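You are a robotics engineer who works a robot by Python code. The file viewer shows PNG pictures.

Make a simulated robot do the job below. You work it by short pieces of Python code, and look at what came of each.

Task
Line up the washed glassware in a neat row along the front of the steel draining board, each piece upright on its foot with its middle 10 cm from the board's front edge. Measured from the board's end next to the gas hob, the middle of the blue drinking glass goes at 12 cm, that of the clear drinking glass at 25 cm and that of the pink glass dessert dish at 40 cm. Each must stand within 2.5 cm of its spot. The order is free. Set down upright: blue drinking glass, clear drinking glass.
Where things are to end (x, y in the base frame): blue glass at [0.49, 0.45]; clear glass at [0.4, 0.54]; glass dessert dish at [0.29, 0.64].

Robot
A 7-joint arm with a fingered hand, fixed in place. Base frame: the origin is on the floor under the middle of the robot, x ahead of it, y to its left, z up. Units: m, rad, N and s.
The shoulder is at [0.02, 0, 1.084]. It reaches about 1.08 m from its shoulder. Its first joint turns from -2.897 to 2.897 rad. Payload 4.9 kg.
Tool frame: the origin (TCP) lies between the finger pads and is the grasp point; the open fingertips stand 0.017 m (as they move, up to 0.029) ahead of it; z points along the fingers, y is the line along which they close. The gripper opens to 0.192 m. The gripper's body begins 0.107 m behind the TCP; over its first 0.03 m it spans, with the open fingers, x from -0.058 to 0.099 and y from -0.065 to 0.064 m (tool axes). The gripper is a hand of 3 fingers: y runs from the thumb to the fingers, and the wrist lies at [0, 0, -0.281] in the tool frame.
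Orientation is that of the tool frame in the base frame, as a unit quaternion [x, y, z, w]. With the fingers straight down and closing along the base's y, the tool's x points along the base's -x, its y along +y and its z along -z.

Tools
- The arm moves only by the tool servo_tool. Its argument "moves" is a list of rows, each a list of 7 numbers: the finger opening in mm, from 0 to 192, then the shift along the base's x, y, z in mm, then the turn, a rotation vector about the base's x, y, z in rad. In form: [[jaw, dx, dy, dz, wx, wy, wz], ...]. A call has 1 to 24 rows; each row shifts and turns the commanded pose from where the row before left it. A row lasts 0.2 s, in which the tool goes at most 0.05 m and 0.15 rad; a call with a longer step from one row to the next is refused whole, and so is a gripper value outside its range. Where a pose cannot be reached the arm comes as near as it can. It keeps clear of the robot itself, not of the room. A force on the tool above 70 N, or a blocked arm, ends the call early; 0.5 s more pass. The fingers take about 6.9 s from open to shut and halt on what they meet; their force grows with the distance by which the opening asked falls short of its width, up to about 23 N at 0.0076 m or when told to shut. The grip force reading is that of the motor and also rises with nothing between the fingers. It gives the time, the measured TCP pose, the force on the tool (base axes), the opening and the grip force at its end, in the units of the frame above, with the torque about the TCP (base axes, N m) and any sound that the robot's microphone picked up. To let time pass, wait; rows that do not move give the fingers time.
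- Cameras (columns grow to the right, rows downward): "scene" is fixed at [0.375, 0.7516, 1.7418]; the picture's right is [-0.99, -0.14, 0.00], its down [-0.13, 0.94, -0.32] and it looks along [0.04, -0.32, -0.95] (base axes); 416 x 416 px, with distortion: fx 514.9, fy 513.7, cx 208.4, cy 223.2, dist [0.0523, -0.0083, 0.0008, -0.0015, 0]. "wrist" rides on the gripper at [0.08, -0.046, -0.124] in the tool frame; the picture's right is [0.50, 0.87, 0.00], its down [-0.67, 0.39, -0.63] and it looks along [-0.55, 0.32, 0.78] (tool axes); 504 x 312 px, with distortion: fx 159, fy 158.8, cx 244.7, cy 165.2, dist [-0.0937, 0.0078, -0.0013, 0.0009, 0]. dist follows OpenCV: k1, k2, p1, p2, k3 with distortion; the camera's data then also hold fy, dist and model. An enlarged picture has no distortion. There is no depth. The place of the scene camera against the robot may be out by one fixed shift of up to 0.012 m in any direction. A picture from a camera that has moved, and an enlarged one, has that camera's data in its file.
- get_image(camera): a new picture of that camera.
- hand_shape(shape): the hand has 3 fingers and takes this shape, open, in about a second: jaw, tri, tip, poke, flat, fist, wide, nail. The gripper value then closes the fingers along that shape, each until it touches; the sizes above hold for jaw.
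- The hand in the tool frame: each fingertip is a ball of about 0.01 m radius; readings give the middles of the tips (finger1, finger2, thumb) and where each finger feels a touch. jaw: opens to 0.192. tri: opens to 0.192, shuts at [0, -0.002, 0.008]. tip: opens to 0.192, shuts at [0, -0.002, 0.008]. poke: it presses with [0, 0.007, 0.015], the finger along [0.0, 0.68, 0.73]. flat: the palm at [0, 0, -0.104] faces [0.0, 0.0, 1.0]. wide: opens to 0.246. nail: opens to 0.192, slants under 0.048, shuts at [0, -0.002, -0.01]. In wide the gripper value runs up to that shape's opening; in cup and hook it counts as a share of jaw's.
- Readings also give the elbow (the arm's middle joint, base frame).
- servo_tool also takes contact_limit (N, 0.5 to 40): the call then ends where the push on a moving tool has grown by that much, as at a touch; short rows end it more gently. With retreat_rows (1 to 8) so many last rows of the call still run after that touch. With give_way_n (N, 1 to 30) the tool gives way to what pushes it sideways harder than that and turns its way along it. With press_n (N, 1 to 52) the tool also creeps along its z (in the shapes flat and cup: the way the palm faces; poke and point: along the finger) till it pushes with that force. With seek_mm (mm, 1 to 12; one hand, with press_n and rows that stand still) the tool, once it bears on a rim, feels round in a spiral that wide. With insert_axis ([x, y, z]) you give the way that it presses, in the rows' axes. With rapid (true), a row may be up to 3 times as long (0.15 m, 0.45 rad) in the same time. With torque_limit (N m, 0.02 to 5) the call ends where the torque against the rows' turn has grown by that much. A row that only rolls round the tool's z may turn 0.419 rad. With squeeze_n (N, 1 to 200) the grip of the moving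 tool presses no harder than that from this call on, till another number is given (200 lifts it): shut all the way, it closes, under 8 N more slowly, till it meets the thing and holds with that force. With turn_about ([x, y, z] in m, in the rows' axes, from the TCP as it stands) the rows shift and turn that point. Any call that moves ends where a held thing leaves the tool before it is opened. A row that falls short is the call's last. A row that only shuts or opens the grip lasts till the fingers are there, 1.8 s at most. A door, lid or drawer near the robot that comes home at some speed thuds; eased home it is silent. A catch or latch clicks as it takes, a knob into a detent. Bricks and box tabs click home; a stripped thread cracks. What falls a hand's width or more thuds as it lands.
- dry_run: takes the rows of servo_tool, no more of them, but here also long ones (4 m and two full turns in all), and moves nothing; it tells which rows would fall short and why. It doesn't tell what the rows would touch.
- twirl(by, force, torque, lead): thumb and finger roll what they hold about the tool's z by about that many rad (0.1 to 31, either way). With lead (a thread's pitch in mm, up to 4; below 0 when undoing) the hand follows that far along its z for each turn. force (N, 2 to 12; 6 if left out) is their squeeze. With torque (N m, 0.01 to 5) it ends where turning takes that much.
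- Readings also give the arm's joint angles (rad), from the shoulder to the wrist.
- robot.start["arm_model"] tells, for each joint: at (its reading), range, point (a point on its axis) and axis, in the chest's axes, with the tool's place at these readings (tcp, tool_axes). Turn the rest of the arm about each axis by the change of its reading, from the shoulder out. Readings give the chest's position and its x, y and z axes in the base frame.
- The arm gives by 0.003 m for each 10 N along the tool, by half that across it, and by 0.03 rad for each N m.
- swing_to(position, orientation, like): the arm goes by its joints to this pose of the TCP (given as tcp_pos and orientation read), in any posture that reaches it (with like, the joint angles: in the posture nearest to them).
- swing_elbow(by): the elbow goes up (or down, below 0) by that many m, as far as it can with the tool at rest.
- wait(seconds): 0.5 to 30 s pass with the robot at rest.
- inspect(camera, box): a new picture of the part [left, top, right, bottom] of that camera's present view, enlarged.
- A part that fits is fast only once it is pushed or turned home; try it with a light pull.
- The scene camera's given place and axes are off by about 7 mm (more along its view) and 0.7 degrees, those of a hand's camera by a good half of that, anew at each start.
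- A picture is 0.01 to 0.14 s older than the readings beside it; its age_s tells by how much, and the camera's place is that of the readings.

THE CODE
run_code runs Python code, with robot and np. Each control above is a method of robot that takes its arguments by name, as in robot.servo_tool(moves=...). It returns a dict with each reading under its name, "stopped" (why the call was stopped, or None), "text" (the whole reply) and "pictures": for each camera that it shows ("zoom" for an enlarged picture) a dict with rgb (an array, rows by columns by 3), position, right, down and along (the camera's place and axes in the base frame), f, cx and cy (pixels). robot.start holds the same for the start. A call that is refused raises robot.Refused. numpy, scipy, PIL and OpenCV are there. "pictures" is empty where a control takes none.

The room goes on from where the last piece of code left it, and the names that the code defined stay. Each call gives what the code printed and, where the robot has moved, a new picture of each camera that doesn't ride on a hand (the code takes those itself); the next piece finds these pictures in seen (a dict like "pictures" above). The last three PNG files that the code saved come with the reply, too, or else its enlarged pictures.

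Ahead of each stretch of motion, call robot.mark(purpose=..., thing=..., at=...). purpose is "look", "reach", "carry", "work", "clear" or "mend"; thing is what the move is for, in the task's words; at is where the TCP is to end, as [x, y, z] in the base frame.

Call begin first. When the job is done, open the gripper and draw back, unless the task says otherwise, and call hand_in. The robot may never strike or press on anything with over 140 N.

Request:
begin()

```text
The code runs in /workdir/runs/start0.
t: 0.0
tcp_pos: [0.1973, 0.4885, 1.1222]
orientation: [-0.001, 1.0, 0.0, 0.0]
contact_force: [-0.1, 0.3, -0.4]
ft_torque: [-0.01, 0.02, 0.02]
grip_width: 0.192
grasp_force: 0.1
shape: jaw
fingertips: [[0.091, 0.0528, 0.0085], [-0.091, 0.0524, 0.0083], [0.0001, -0.1054, 0.0079]]
joint angles: [-1.354, 0.075, 0.155, 1.499, 0.0, 1.412, -0.216]
elbow: [0.0415, 0.0907, 1.4308]
chest position: [0.0001, -0.0006, 1.0855]
chest axes: [[1.0, 0.0004, 0.0], [-0.0004, 1.0, -0.0001], [0.0, 0.0001, 1.0]]
at 0 s; pictures: scene
```

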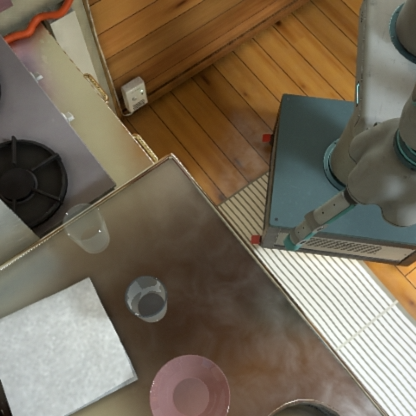

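```python
from PIL import Image
import cv2
print(robot.start.keys())
print(robot.start['text'])
print(robot.start['arm_model'])
p=robot.start['pictures']['scene']
print({k:v for k,v in p.items() if k!='rgb'})
Image.fromarray(p['rgb']).resize((1248,1248),Image.LANCZOS).save('s.png')
w=robot.get_image(camera='wrist')
pw=w['pictures']['wrist']
print({k:v for k,v in pw.items() if k!='rgb'})
Image.fromarray(pw['rgb']).resize((1512,936),Image.LANCZOS).save('w.png')
```

```text
dict_keys(['stopped', 'text', 't', 'tcp_pos', 'orientation', 'contact_force', 'ft_torque', 'grip_width', 'grasp_force', 'shape', 'fingertips', 'joint angles', 'elbow', 'chest position', 'chest axes', 'pictures', 'arm_model'])
t: 0.0
tcp_pos: [0.1973, 0.4885, 1.1222]
orientation: [-0.001, 1.0, 0.0, 0.0]
contact_force: [-0.1, 0.3, -0.4]
ft_torque: [-0.01, 0.02, 0.02]
grip_width: 0.192
grasp_force: 0.1
shape: jaw
fingertips: [[0.091, 0.0528, 0.0085], [-0.091, 0.0524, 0.0083], [0.0001, -0.1054, 0.0079]]
joint angles: [-1.354, 0.075, 0.155, 1.499, 0.0, 1.412, -0.216]
elbow: [0.0415, 0.0907, 1.4308]
chest position: [0.0001, -0.0006, 1.0855]
chest axes: [[1.0, 0.0004, 0.0], [-0.0004, 1.0, -0.0001], [0.0, 0.0001, 1.0]]
{'at': [-1.35455, 0.07487, 0.15533, 1.49959, -0.00017, 1.4118, -0.2166], 'range': [[-2.86234, 2.86234], [-1.46608, 2.05949], [-0.45379, 1.65806], [0.03491, 2.56563], [-2.86234, 2.86234], [-2.00713, 2.00713], [-3.00197, 3.00197]], 'point': [[0.02, -0.0001, -0.1732], [0.02, -0.0001, 0.0002], [0.0229, 0.0131, 0.1806], [0.04, 0.0911, 0.3477], [0.0699, 0.2272, 0.3654], [0.1972, 0.4888, 0.3201], [0.1973, 0.4888, 0.2501]], 'axis': [[0.0, 0.0001, -1.0], [-0.9767, 0.2146, 0.0], [-0.9767, 0.2146, 0.0], [-0.9767, 0.2146, 0.0], [0.2119, 0.9644, -0.1583], [-0.9767, 0.2145, -0.0001], [0.0002, 0.0001, -1.0]], 'slides':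 [False, False, False, False, False, False, False], 'tcp': [0.1973, 0.4889, 0.039], 'tool_axes': [[-1.0, -0.0004, -0.0002], [-0.0004, 1.0, 0.0001], [0.0002, 0.0001, -1.0]]}
{'position': array([0.375 , 0.7516, 1.7418]), 'right': array([-0.9906, -0.1367,  0.    ]), 'down': array([-0.1294,  0.9377, -0.3223]), 'along': array([ 0.0441, -0.3193, -0.9466]), 'f': 514.9, 'cx': 208.4, 'cy': 223.2, 'fy': 513.7, 'dist': array([ 0.0523, -0.0083,  0.0008, -0.0015,  0.    ]), 'model': 'radial', 'age_s': 0.088}
{'position': array([0.1175, 0.4429, 1.2471]), 'right': array([-0.4997,  0.8662,  0.0014]), 'down': array([0.6722, 0.3868, 0.6313]), 'along': array([ 0.5463,  0.3164, -0.7755]), 'f': 159.0, 'cx': 244.7, 'cy': 165.2, 'fy': 158.8, 'dist': array([-0.0937,  0.0078, -0.0013,  0.0009,  0.    ]), 'model': 'radial', 'age_s': 0.101}
at 0 s; pictures: s.png, w.png
```

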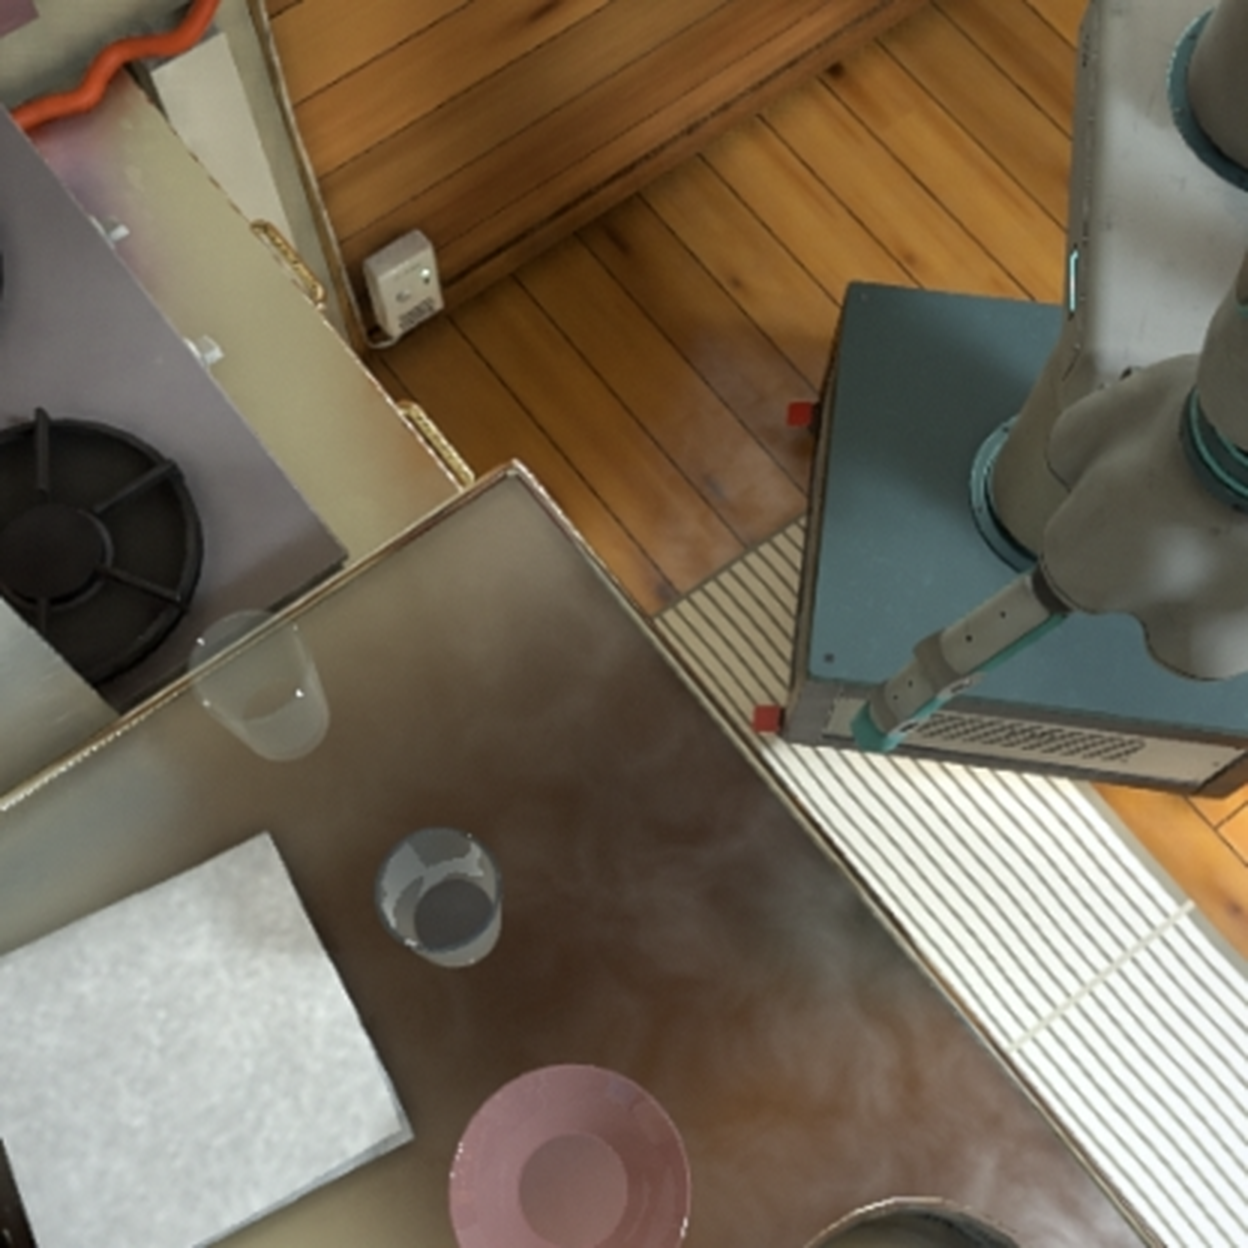

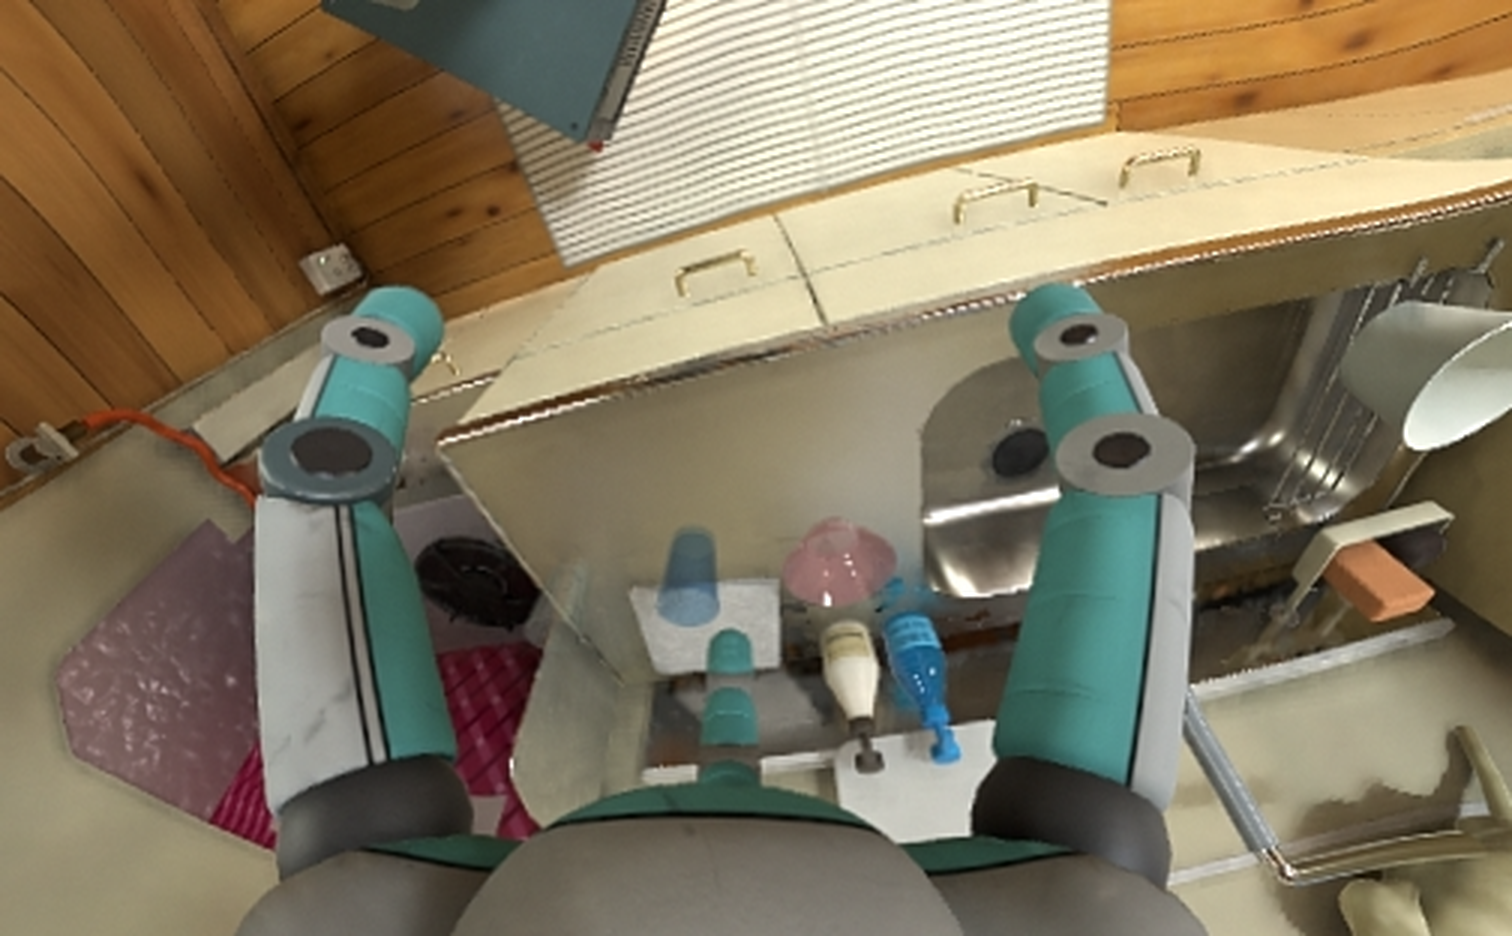

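```python
Z={}
def zoom(cam,box,name,scale=1):
    r=robot.inspect(camera=cam,box=box)
    z=r['pictures']['zoom']
    im=Image.fromarray(z['rgb'])
    if scale!=1: im=im.resize((int(im.width*scale),int(im.height*scale)),Image.LANCZOS)
    im.save(name+'.png')
    Z[name]=z
    print(name,z['rgb'].shape,{k:v for k,v in z.items() if k!='rgb'})
    return z
zoom('scene',[50,190,125,265],'zc',2)
zoom('scene',[110,260,185,335],'zb',2)
zoom('scene',[140,320,236,416],'zd',2)
```

```text
zc (416, 416, 3) {'position': array([0.375 , 0.7516, 1.7418]), 'right': array([-0.9906, -0.1367,  0.    ]), 'down': array([-0.1294,  0.9377, -0.3223]), 'along': array([ 0.0441, -0.3193, -0.9466]), 'f': 2856.2, 'cx': 875.3, 'cy': 184.3, 'age_s': 0.088}
zb (416, 416, 3) {'position': array([0.375 , 0.7516, 1.7418]), 'right': array([-0.9906, -0.1367,  0.    ]), 'down': array([-0.1294,  0.9377, -0.3223]), 'along': array([ 0.0441, -0.3193, -0.9466]), 'f': 2859.4, 'cx': 544.9, 'cy': -204.3, 'age_s': 0.088}
zd (416, 416, 3) {'position': array([0.375 , 0.7516, 1.7418]), 'right': array([-0.9906, -0.1367,  0.    ]), 'down': array([-0.1294,  0.9377, -0.3223]), 'along': array([ 0.0441, -0.3193, -0.9466]), 'f': 2238.2, 'cx': 296.1, 'cy': -418.9, 'age_s': 0.088}
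at 0 s; pictures: zc.png, zb.png, zd.png
```

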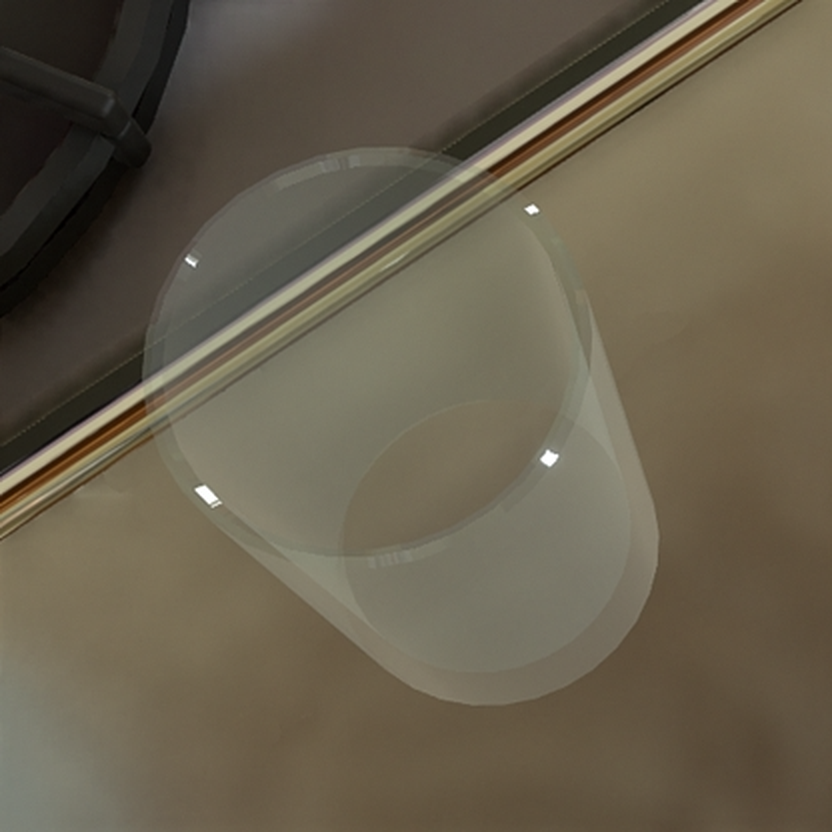

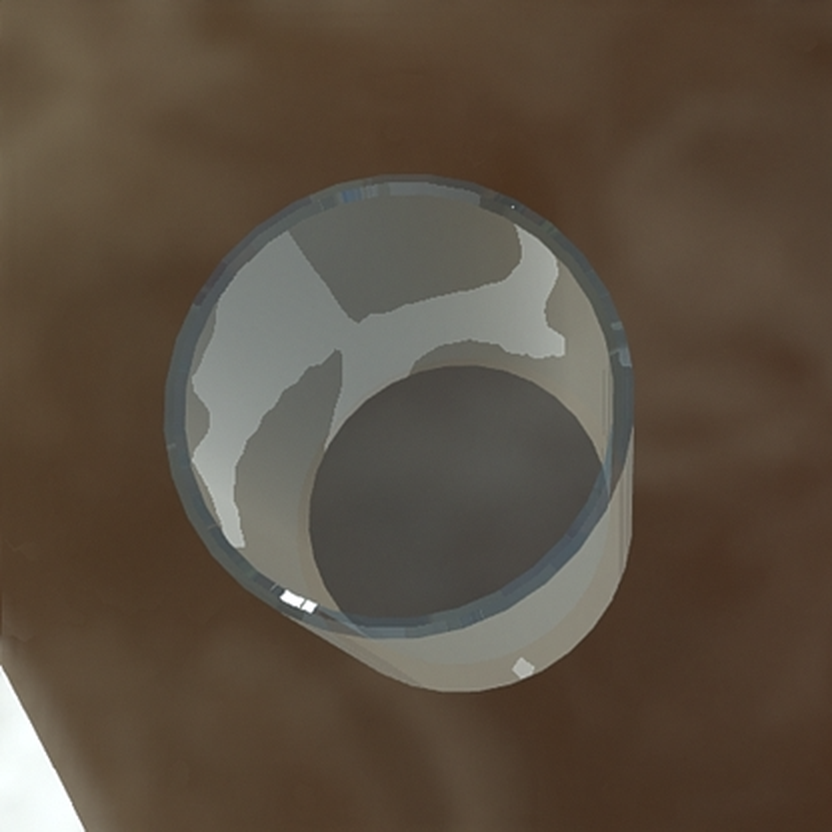

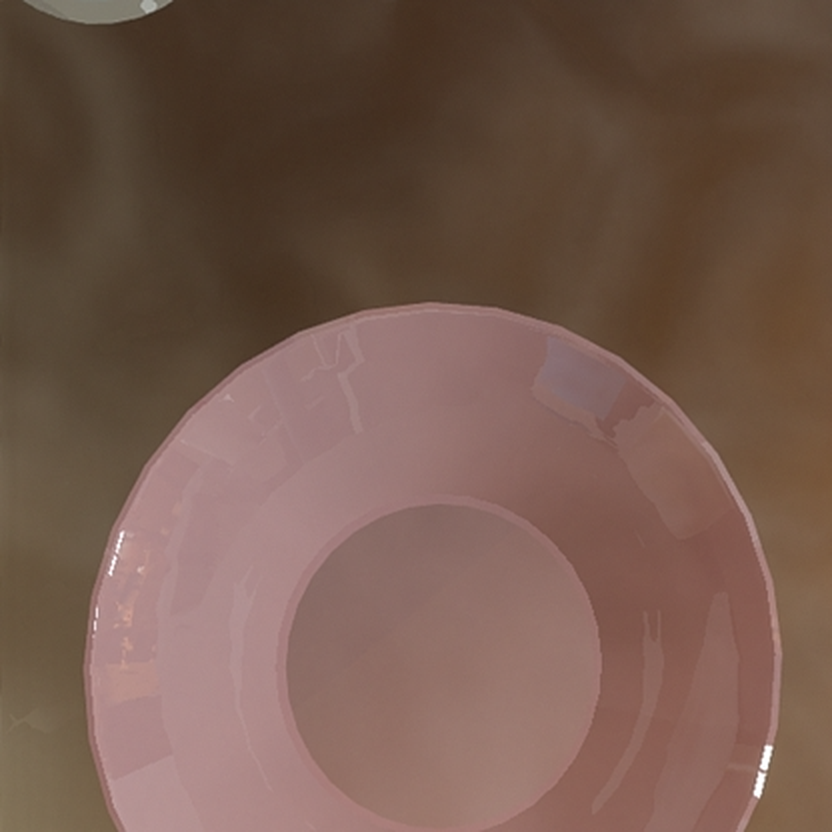

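```python
zoom('wrist',[160,160,250,230],'wg',2)
zoom('wrist',[245,155,325,215],'wd',2)
zoom('wrist',[130,90,330,270],'wa',2)
```

```text
wg (313, 504, 3) {'position': array([0.1175, 0.4429, 1.2471]), 'right': array([-0.4997,  0.8662,  0.0014]), 'down': array([0.6722, 0.3868, 0.6313]), 'along': array([ 0.5463,  0.3164, -0.7755]), 'f': 676.7, 'cx': 429.8, 'cy': 22.2, 'age_s': 0.101}
wd (313, 504, 3) {'position': array([0.1175, 0.4429, 1.2471]), 'right': array([-0.4997,  0.8662,  0.0014]), 'down': array([0.6722, 0.3868, 0.6313]), 'along': array([ 0.5463,  0.3164, -0.7755]), 'f': 799.9, 'cx': 42.2, 'cy': 52.1, 'age_s': 0.101}
wa (313, 504, 3) {'position': array([0.1175, 0.4429, 1.2471]), 'right': array([-0.4997,  0.8662,  0.0014]), 'down': array([0.6722, 0.3868, 0.6313]), 'along': array([ 0.5463,  0.3164, -0.7755]), 'f': 250.2, 'cx': 280.4, 'cy': 127.7, 'age_s': 0.101}
at 0 s; pictures: wg.png, wd.png, wa.png
```

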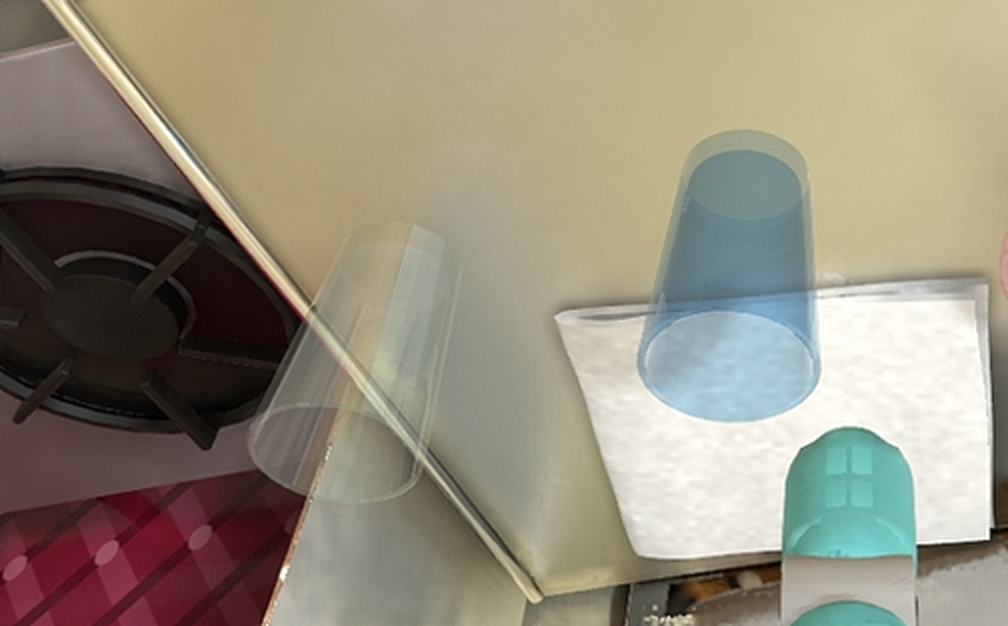

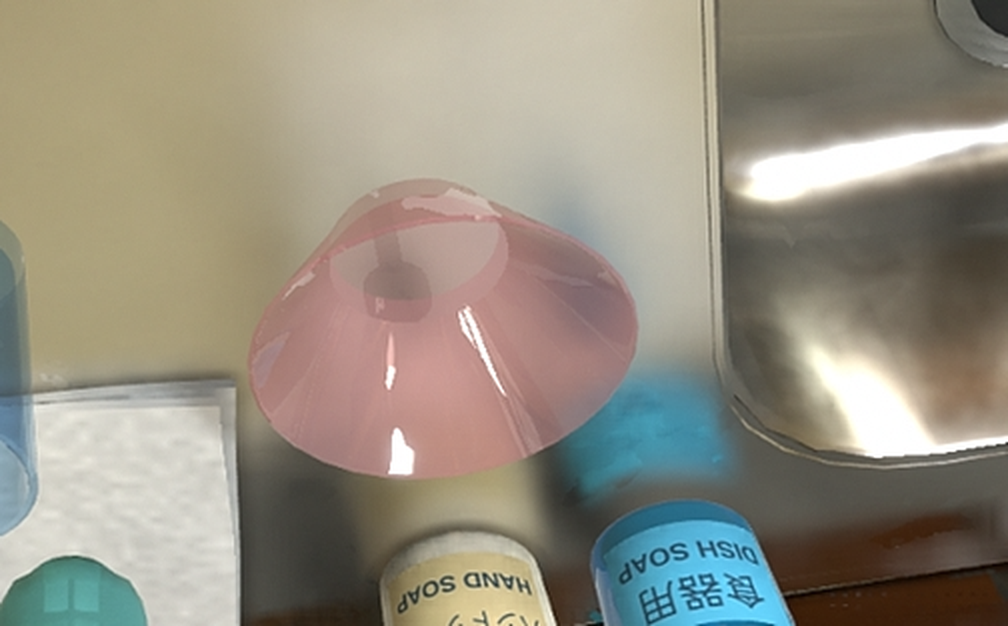

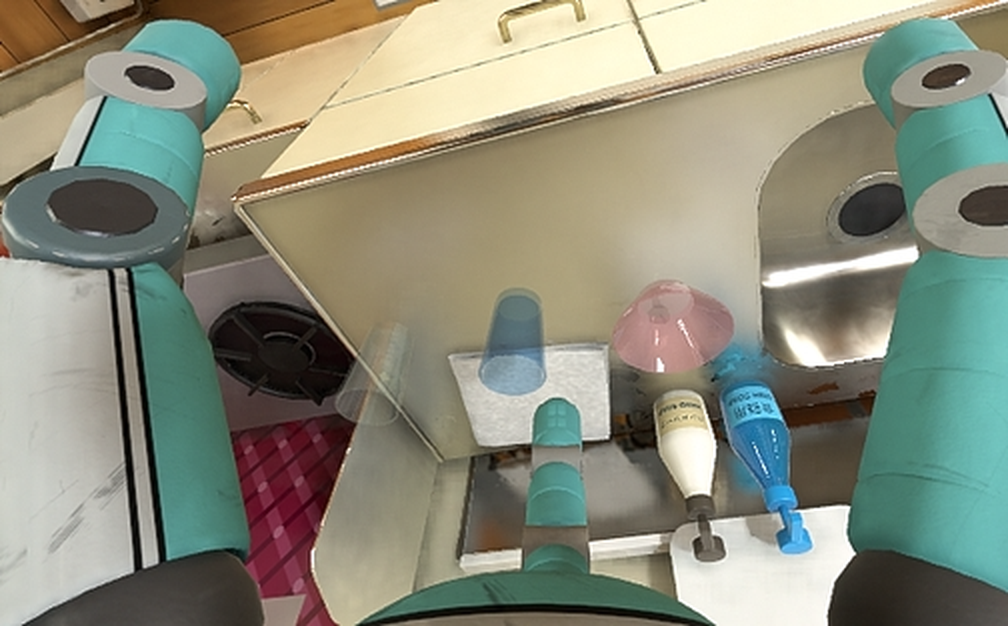

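```python
from scipy.optimize import least_squares
from scipy.spatial.transform import Rotation as Rot
def ray(c,u,v,s=1):
    u=(u+0.5)/s-0.5; v=(v+0.5)/s-0.5
    if 'dist' in c:
        K=np.array([[c['f'],0,c['cx']],[0,c['fy'],c['cy']],[0,0,1]])
        x,y=cv2.undistortPoints(np.array([[[u,v]]],float),K,c['dist'])[0,0]
    else:
        x=(u-c['cx'])/c['f']; y=(v-c['cy'])/c['f']
    d=c['along']+x*c['right']+y*c['down']
    return c['position'],d/np.linalg.norm(d)
def onz(c,u,v,z,s=1):
    o,d=ray(c,u,v,s); return o+d*(z-o[2])/d[2]
def proj(c,P,s=1):
    P=np.atleast_2d(P)-c['position']
    x=P@c['right']/(P@c['along']); y=P@c['down']/(P@c['along'])
    if 'dist' in c:
        k1,k2,p1,p2,k3=c['dist']; r2=x*x+y*y; g=1+k1*r2+k2*r2*r2
        x,y=x*g+2*p1*x*y+p2*(r2+2*x*x), y*g+p1*(r2+2*y*y)+2*p2*x*y
    u=c['f']*x+c['cx']; v=c.get('fy',c['f'])*y+c['cy']
    return np.stack([(u+.5)*s-.5,(v+.5)*s-.5],1)
def tri(rs):
    A=sum(np.eye(3)-np.outer(d,d) for o,d in rs); b=sum((np.eye(3)-np.outer(d,d))@o for o,d in rs)
    P=np.linalg.solve(A,b); return P,[np.linalg.norm(np.cross(P-o,d)) for o,d in rs]
def fitc(obs,x0,zfix=None):
    def f(x):
        r=[]
        for c,s,pts in obs:
            for u,v in pts:
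                P=onz(c,u,v,x[2] if zfix is None else zfix,s); r.append(np.hypot(P[0]-x[0],P[1]-x[1])-x[3])
        return r
    R=least_squares(f,x0); return R.x.round(4),np.abs(R.fun).max().round(4)
O={}
O['c_rim']=[(Z['zc'],2,[(143,375),(375,146),(591,355),(380,569),(187,252),(536,205),(200,504),(556,464)]),(Z['wg'],2,[(247,445),(275,480),(350,503),(400,495),(421,465),(320,402),(270,412)])]
O['c_base']=[(Z['zc'],2,[(659,535),(490,706),(410,688),(580,680),(640,610)]),(Z['wg'],2,[(350,234),(395,221),(440,234),(463,265)])]
O['b_rim']=[(Z['zb'],2,[(164,415),(405,174),(635,400),(395,639),(235,240),(565,240),(232,573)]),(Z['wg'],2,[(638,362),(730,422),(821,365),(730,308),(670,405),(790,405)])]
O['b_base']=[(Z['zb'],2,[(632,540),(465,692),(560,662),(610,608),(400,680)]),(Z['wg'],2,[(745,128),(700,143),(790,141),(809,170)])]
O['d_rim']=[(Z['zd'],2,[(84,670),(435,302),(782,660),(190,410),(680,408),(108,815),(752,815),(300,332),(560,325)]),(Z['wd'],2,[(248,365),(420,479),(638,320),(300,448),(560,435),(600,255),(440,195),(310,263)])]
O['d_in']=[(Z['zd'],2,[(287,665),(440,504),(601,660),(332,550),(555,550),(335,778),(555,778)]),(Z['wd'],2,[(330,265),(502,235),(430,297),(480,275),(365,298)])]
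for k in O:
    print(k,fitc(O[k],[0.5,0.6,0.9,0.04]))
print('corner',tri([ray(p,514,462,3),ray(Z['wa'],235,199,2)]))
print('towel',tri([ray(p,268,832,3),ray(Z['wg'],556,316,2)]))
print('towel',tri([ray(p,412,1137,3),ray(Z['wg'],988,279,2)]))
```

```text
c_rim (array([0.6191, 0.5   , 0.9342, 0.0342]), np.float64(0.0066))
c_base (array([-0.0212,  1.2147,  1.259 ,  0.7833]), np.float64(0.0041))
b_rim (array([0.4963, 0.6099, 0.9314, 0.0334]), np.float64(0.0041))
b_base (array([0.4985, 0.608 , 0.8361, 0.0323]), np.float64(0.0043))
d_rim (array([0.4686, 0.3515, 1.2998, 0.3959]), np.float64(0.0278))
d_in (array([0.1808, 0.4707, 1.5133, 0.3449]), np.float64(0.0087))
corner (array([0.51183254, 0.30231063, 0.82354273]), [np.float64(0.00524633753403366), np.float64(0.005246337534033677)])
towel (array([0.61679582, 0.57225994, 0.83571279]), [np.float64(0.004098936326782641), np.float64(0.004098936326782838)])
towel (array([0.49963986, 0.73402531, 0.8318972 ]), [np.float64(0.0018138562742431373), np.float64(0.0018138562742433214)])
at 0 s; pictures: none, as the robot has not moved
```

```python
zoom('scene',[265,205,335,275],'zf',2)
zoom('scene',[135,120,205,190],'zk',2)
zoom('scene',[0,260,156,416],'zt',2)
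R0=Rot.from_quat(robot.start['orientation'])
tips=[R0.apply(t)+robot.start['tcp_pos'] for t in robot.start['fingertips']]
print(tips)
print(proj(Z['zf'],tips,2)); print(proj(Z['wa'],tips,2)); print(proj(Z['wg'],tips,2))
```

```text
zf (416, 416, 3) {'position': array([0.375 , 0.7516, 1.7418]), 'right': array([-0.9906, -0.1367,  0.    ]), 'down': array([-0.1294,  0.9377, -0.3223]), 'along': array([ 0.0441, -0.3193, -0.9466]), 'f': 3055.7, 'cx': -334.8, 'cy': 108.0, 'age_s': 0.088}
zk (416, 416, 3) {'position': array([0.375 , 0.7516, 1.7418]), 'right': array([-0.9906, -0.1367,  0.    ]), 'down': array([-0.1294,  0.9377, -0.3223]), 'along': array([ 0.0441, -0.3193, -0.9466]), 'f': 3059.4, 'cx': 435.6, 'cy': 613.4, 'age_s': 0.088}
zt (416, 416, 3) {'position': array([0.375 , 0.7516, 1.7418]), 'right': array([-0.9906, -0.1367,  0.    ]), 'down': array([-0.1294,  0.9377, -0.3223]), 'along': array([ 0.0441, -0.3193, -0.9466]), 'f': 1380.6, 'cx': 554.0, 'cy': -97.8, 'age_s': 0.088}
[array([0.10619458, 0.54111789, 1.1137    ]), array([0.28819502, 0.5410819 , 1.1139    ]), array([0.1974108 , 0.38310001, 1.1143    ])]
[[2105.39536686  591.23574151]
 [ 397.22443992  367.03555593]
 [1295.84605212 -828.25077601]]
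[[914.28065526  46.05742287]
 [560.3378954  406.77886212]
 [201.18042764  47.26611645]]
[[1814.78429023 -522.64784949]
 [ 857.49785699  452.97244604]
 [-113.8924645  -519.37877298]]
at 0 s; pictures: zf.png, zk.png, zt.png
```

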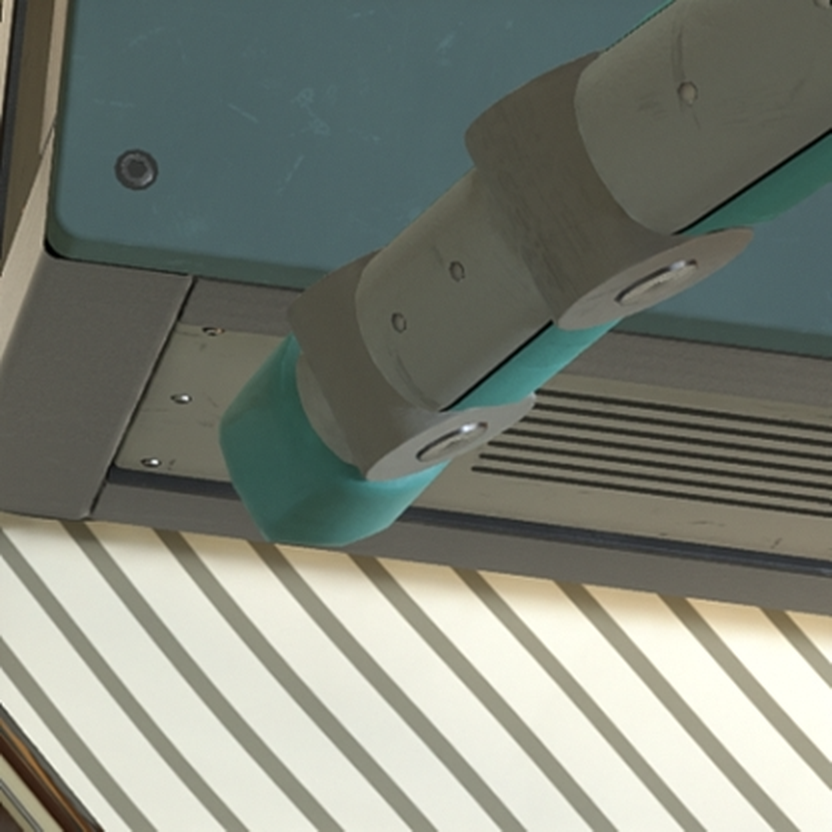

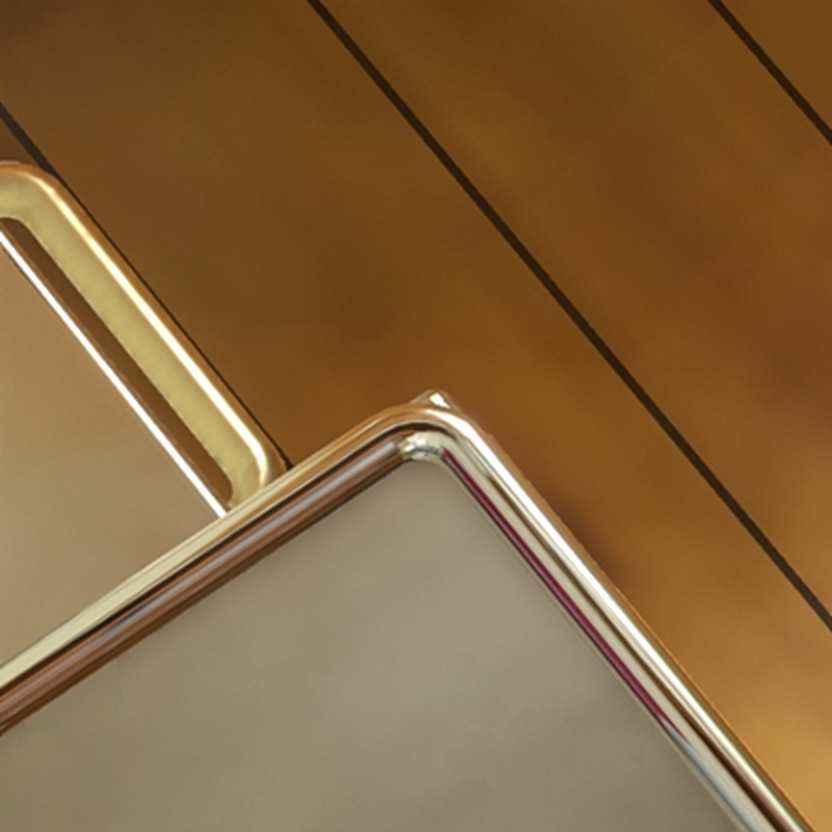

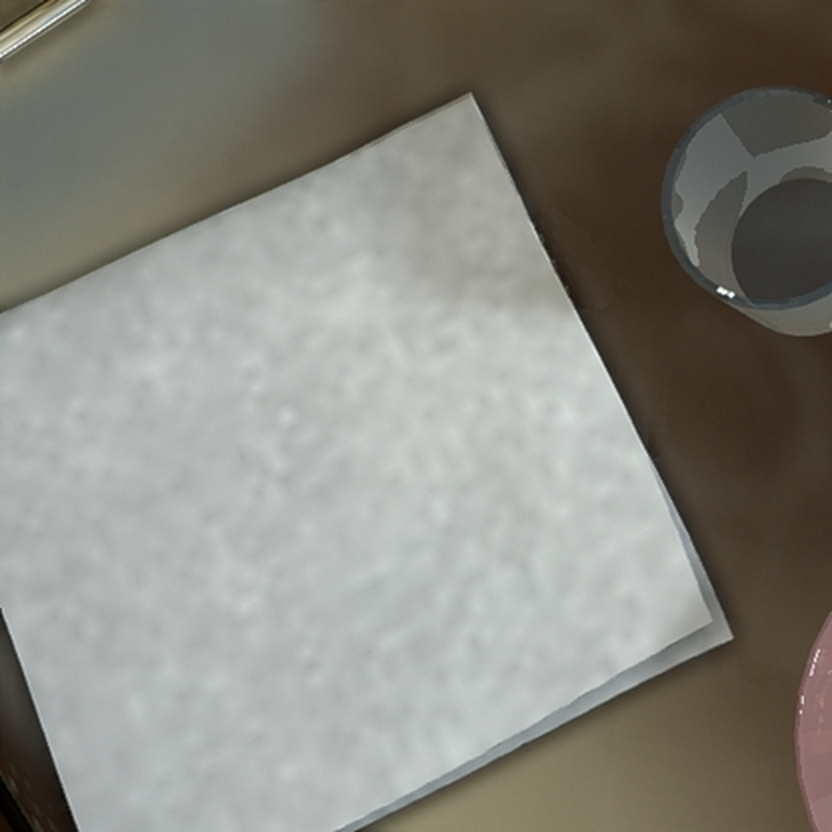

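```python
zoom('wrist',[125,120,195,165],'wk',2)
zoom('wrist',[150,190,270,290],'wp',2)
zoom('wrist',[255,190,345,270],'wb',2)
```

```text
wk (313, 504, 3) {'position': array([0.1175, 0.4429, 1.2471]), 'right': array([-0.4997,  0.8662,  0.0014]), 'down': array([0.6722, 0.3868, 0.6313]), 'along': array([ 0.5463,  0.3164, -0.7755]), 'f': 1027.5, 'cx': 828.6, 'cy': 312.5, 'age_s': 0.101}
wp (313, 504, 3) {'position': array([0.1175, 0.4429, 1.2471]), 'right': array([-0.4997,  0.8662,  0.0014]), 'down': array([0.6722, 0.3868, 0.6313]), 'along': array([ 0.5463,  0.3164, -0.7755]), 'f': 431.5, 'cx': 359.3, 'cy': -67.8, 'age_s': 0.101}
wb (313, 504, 3) {'position': array([0.1175, 0.4429, 1.2471]), 'right': array([-0.4997,  0.8662,  0.0014]), 'down': array([0.6722, 0.3868, 0.6313]), 'along': array([ 0.5463,  0.3164, -0.7755]), 'f': 551.5, 'cx': 43.6, 'cy': -86.6, 'age_s': 0.101}
at 0 s; pictures: wk.png, wp.png, wb.png
```

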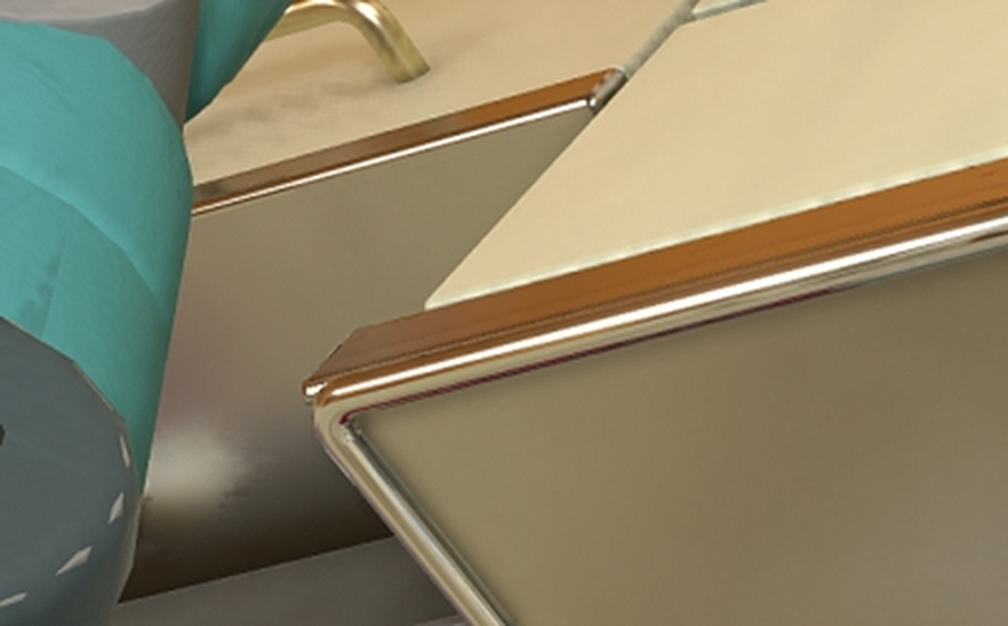

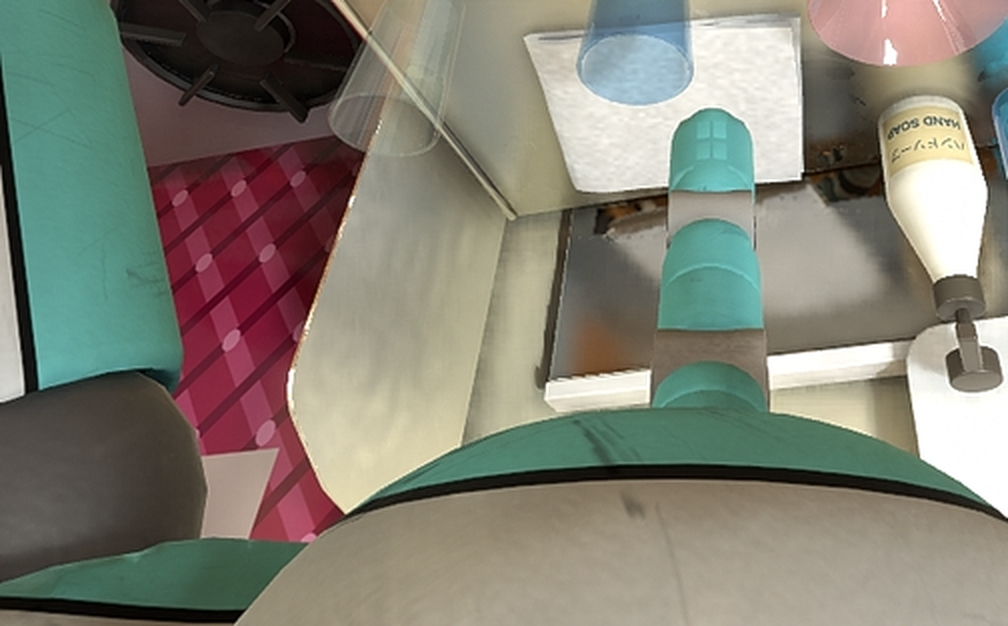

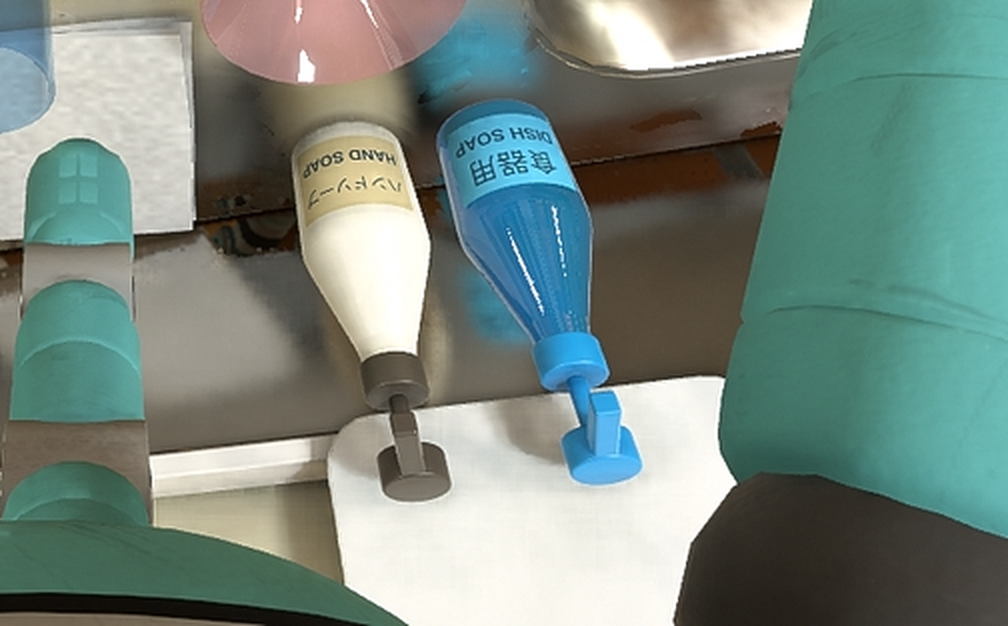

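```python
zoom('scene',[0,180,100,280],'zp',2)
zoom('scene',[270,300,386,416],'ze',2)
zoom('wrist',[90,0,250,100],'wf',2)
```

```text
zp (416, 416, 3) {'position': array([0.375 , 0.7516, 1.7418]), 'right': array([-0.9906, -0.1367,  0.    ]), 'down': array([-0.1294,  0.9377, -0.3223]), 'along': array([ 0.0441, -0.3193, -0.9466]), 'f': 2143.9, 'cx': 862.3, 'cy': 179.8, 'age_s': 0.088}
ze (416, 416, 3) {'position': array([0.375 , 0.7516, 1.7418]), 'right': array([-0.9906, -0.1367,  0.    ]), 'down': array([-0.1294,  0.9377, -0.3223]), 'along': array([ 0.0441, -0.3193, -0.9466]), 'f': 1856.6, 'cx': -221.0, 'cy': -275.5, 'age_s': 0.088}
wf (313, 504, 3) {'position': array([0.1175, 0.4429, 1.2471]), 'right': array([-0.4997,  0.8662,  0.0014]), 'down': array([0.6722, 0.3868, 0.6313]), 'along': array([ 0.5463,  0.3164, -0.7755]), 'f': 338.6, 'cx': 459.6, 'cy': 453.6, 'age_s': 0.101}
at 0 s; pictures: zp.png, ze.png, wf.png
```

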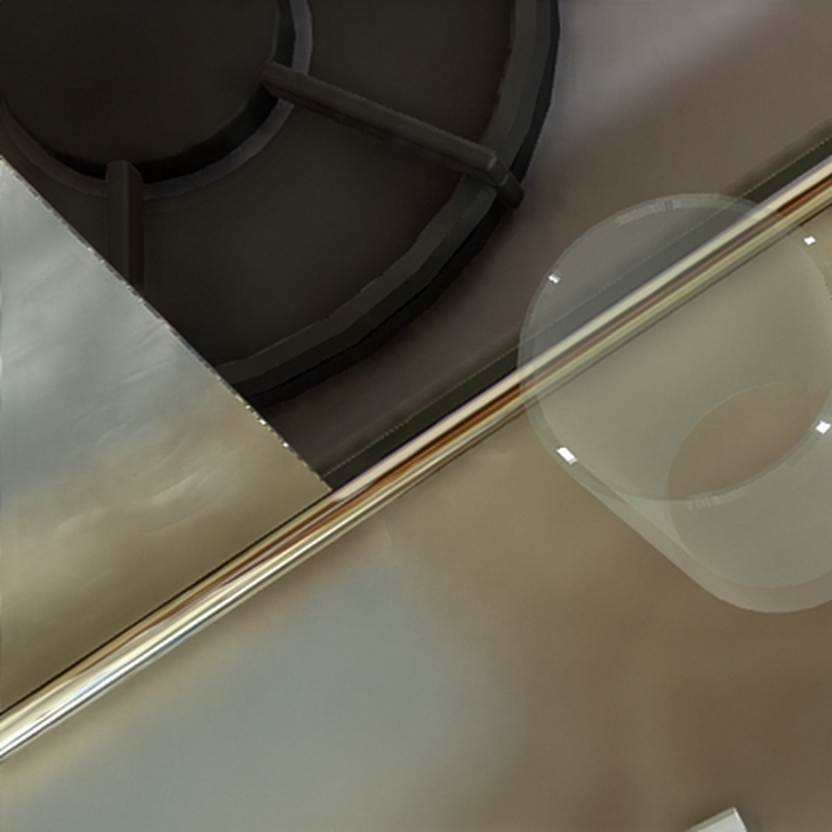

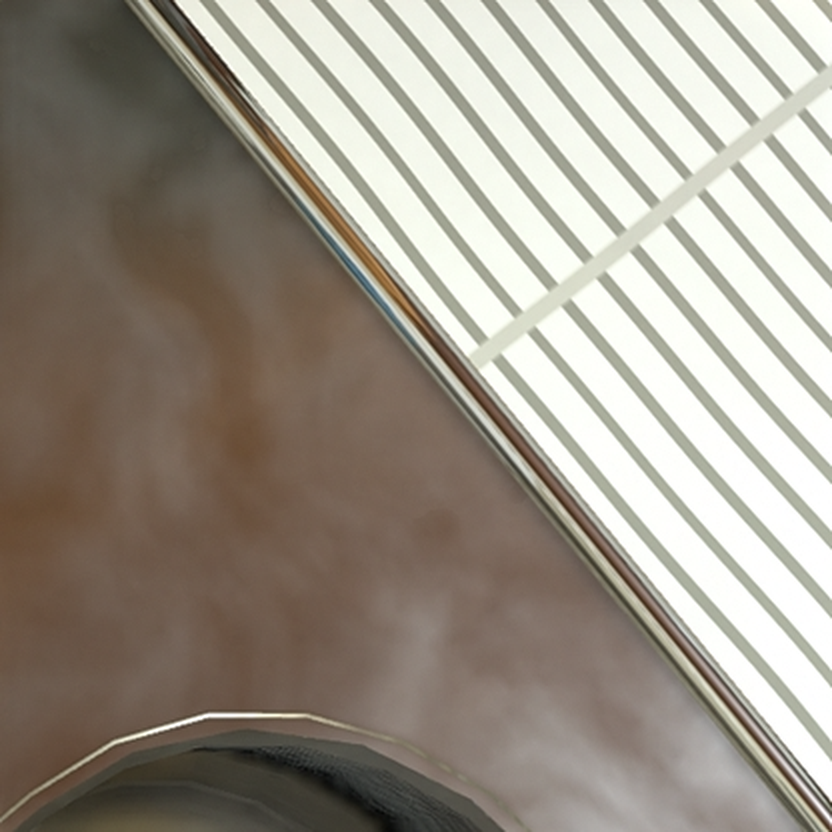

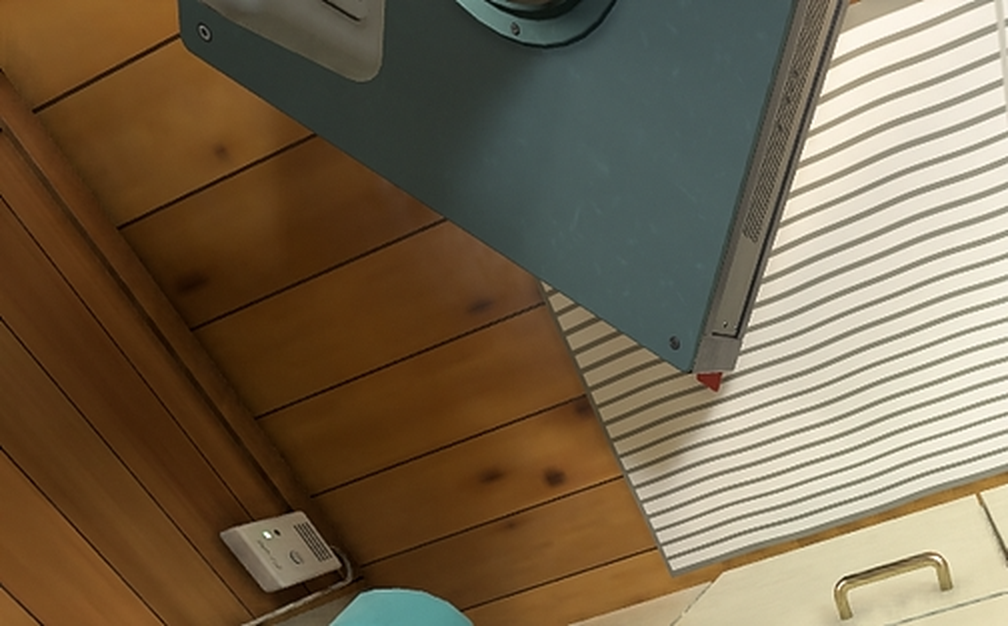

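```python
zoom('scene',[105,65,175,135],'zg',2)
zoom('scene',[250,80,320,150],'zs',2)
```

```text
zg (416, 416, 3) {'position': array([0.375 , 0.7516, 1.7418]), 'right': array([-0.9906, -0.1367,  0.    ]), 'down': array([-0.1294,  0.9377, -0.3223]), 'along': array([ 0.0441, -0.3193, -0.9466]), 'f': 3067.0, 'cx': 613.2, 'cy': 940.4, 'age_s': 0.088}
zs (416, 416, 3) {'position': array([0.375 , 0.7516, 1.7418]), 'right': array([-0.9906, -0.1367,  0.    ]), 'down': array([-0.1294,  0.9377, -0.3223]), 'along': array([ 0.0441, -0.3193, -0.9466]), 'f': 3067.0, 'cx': -247.2, 'cy': 851.8, 'age_s': 0.088}
at 0 s; pictures: zg.png, zs.png
```

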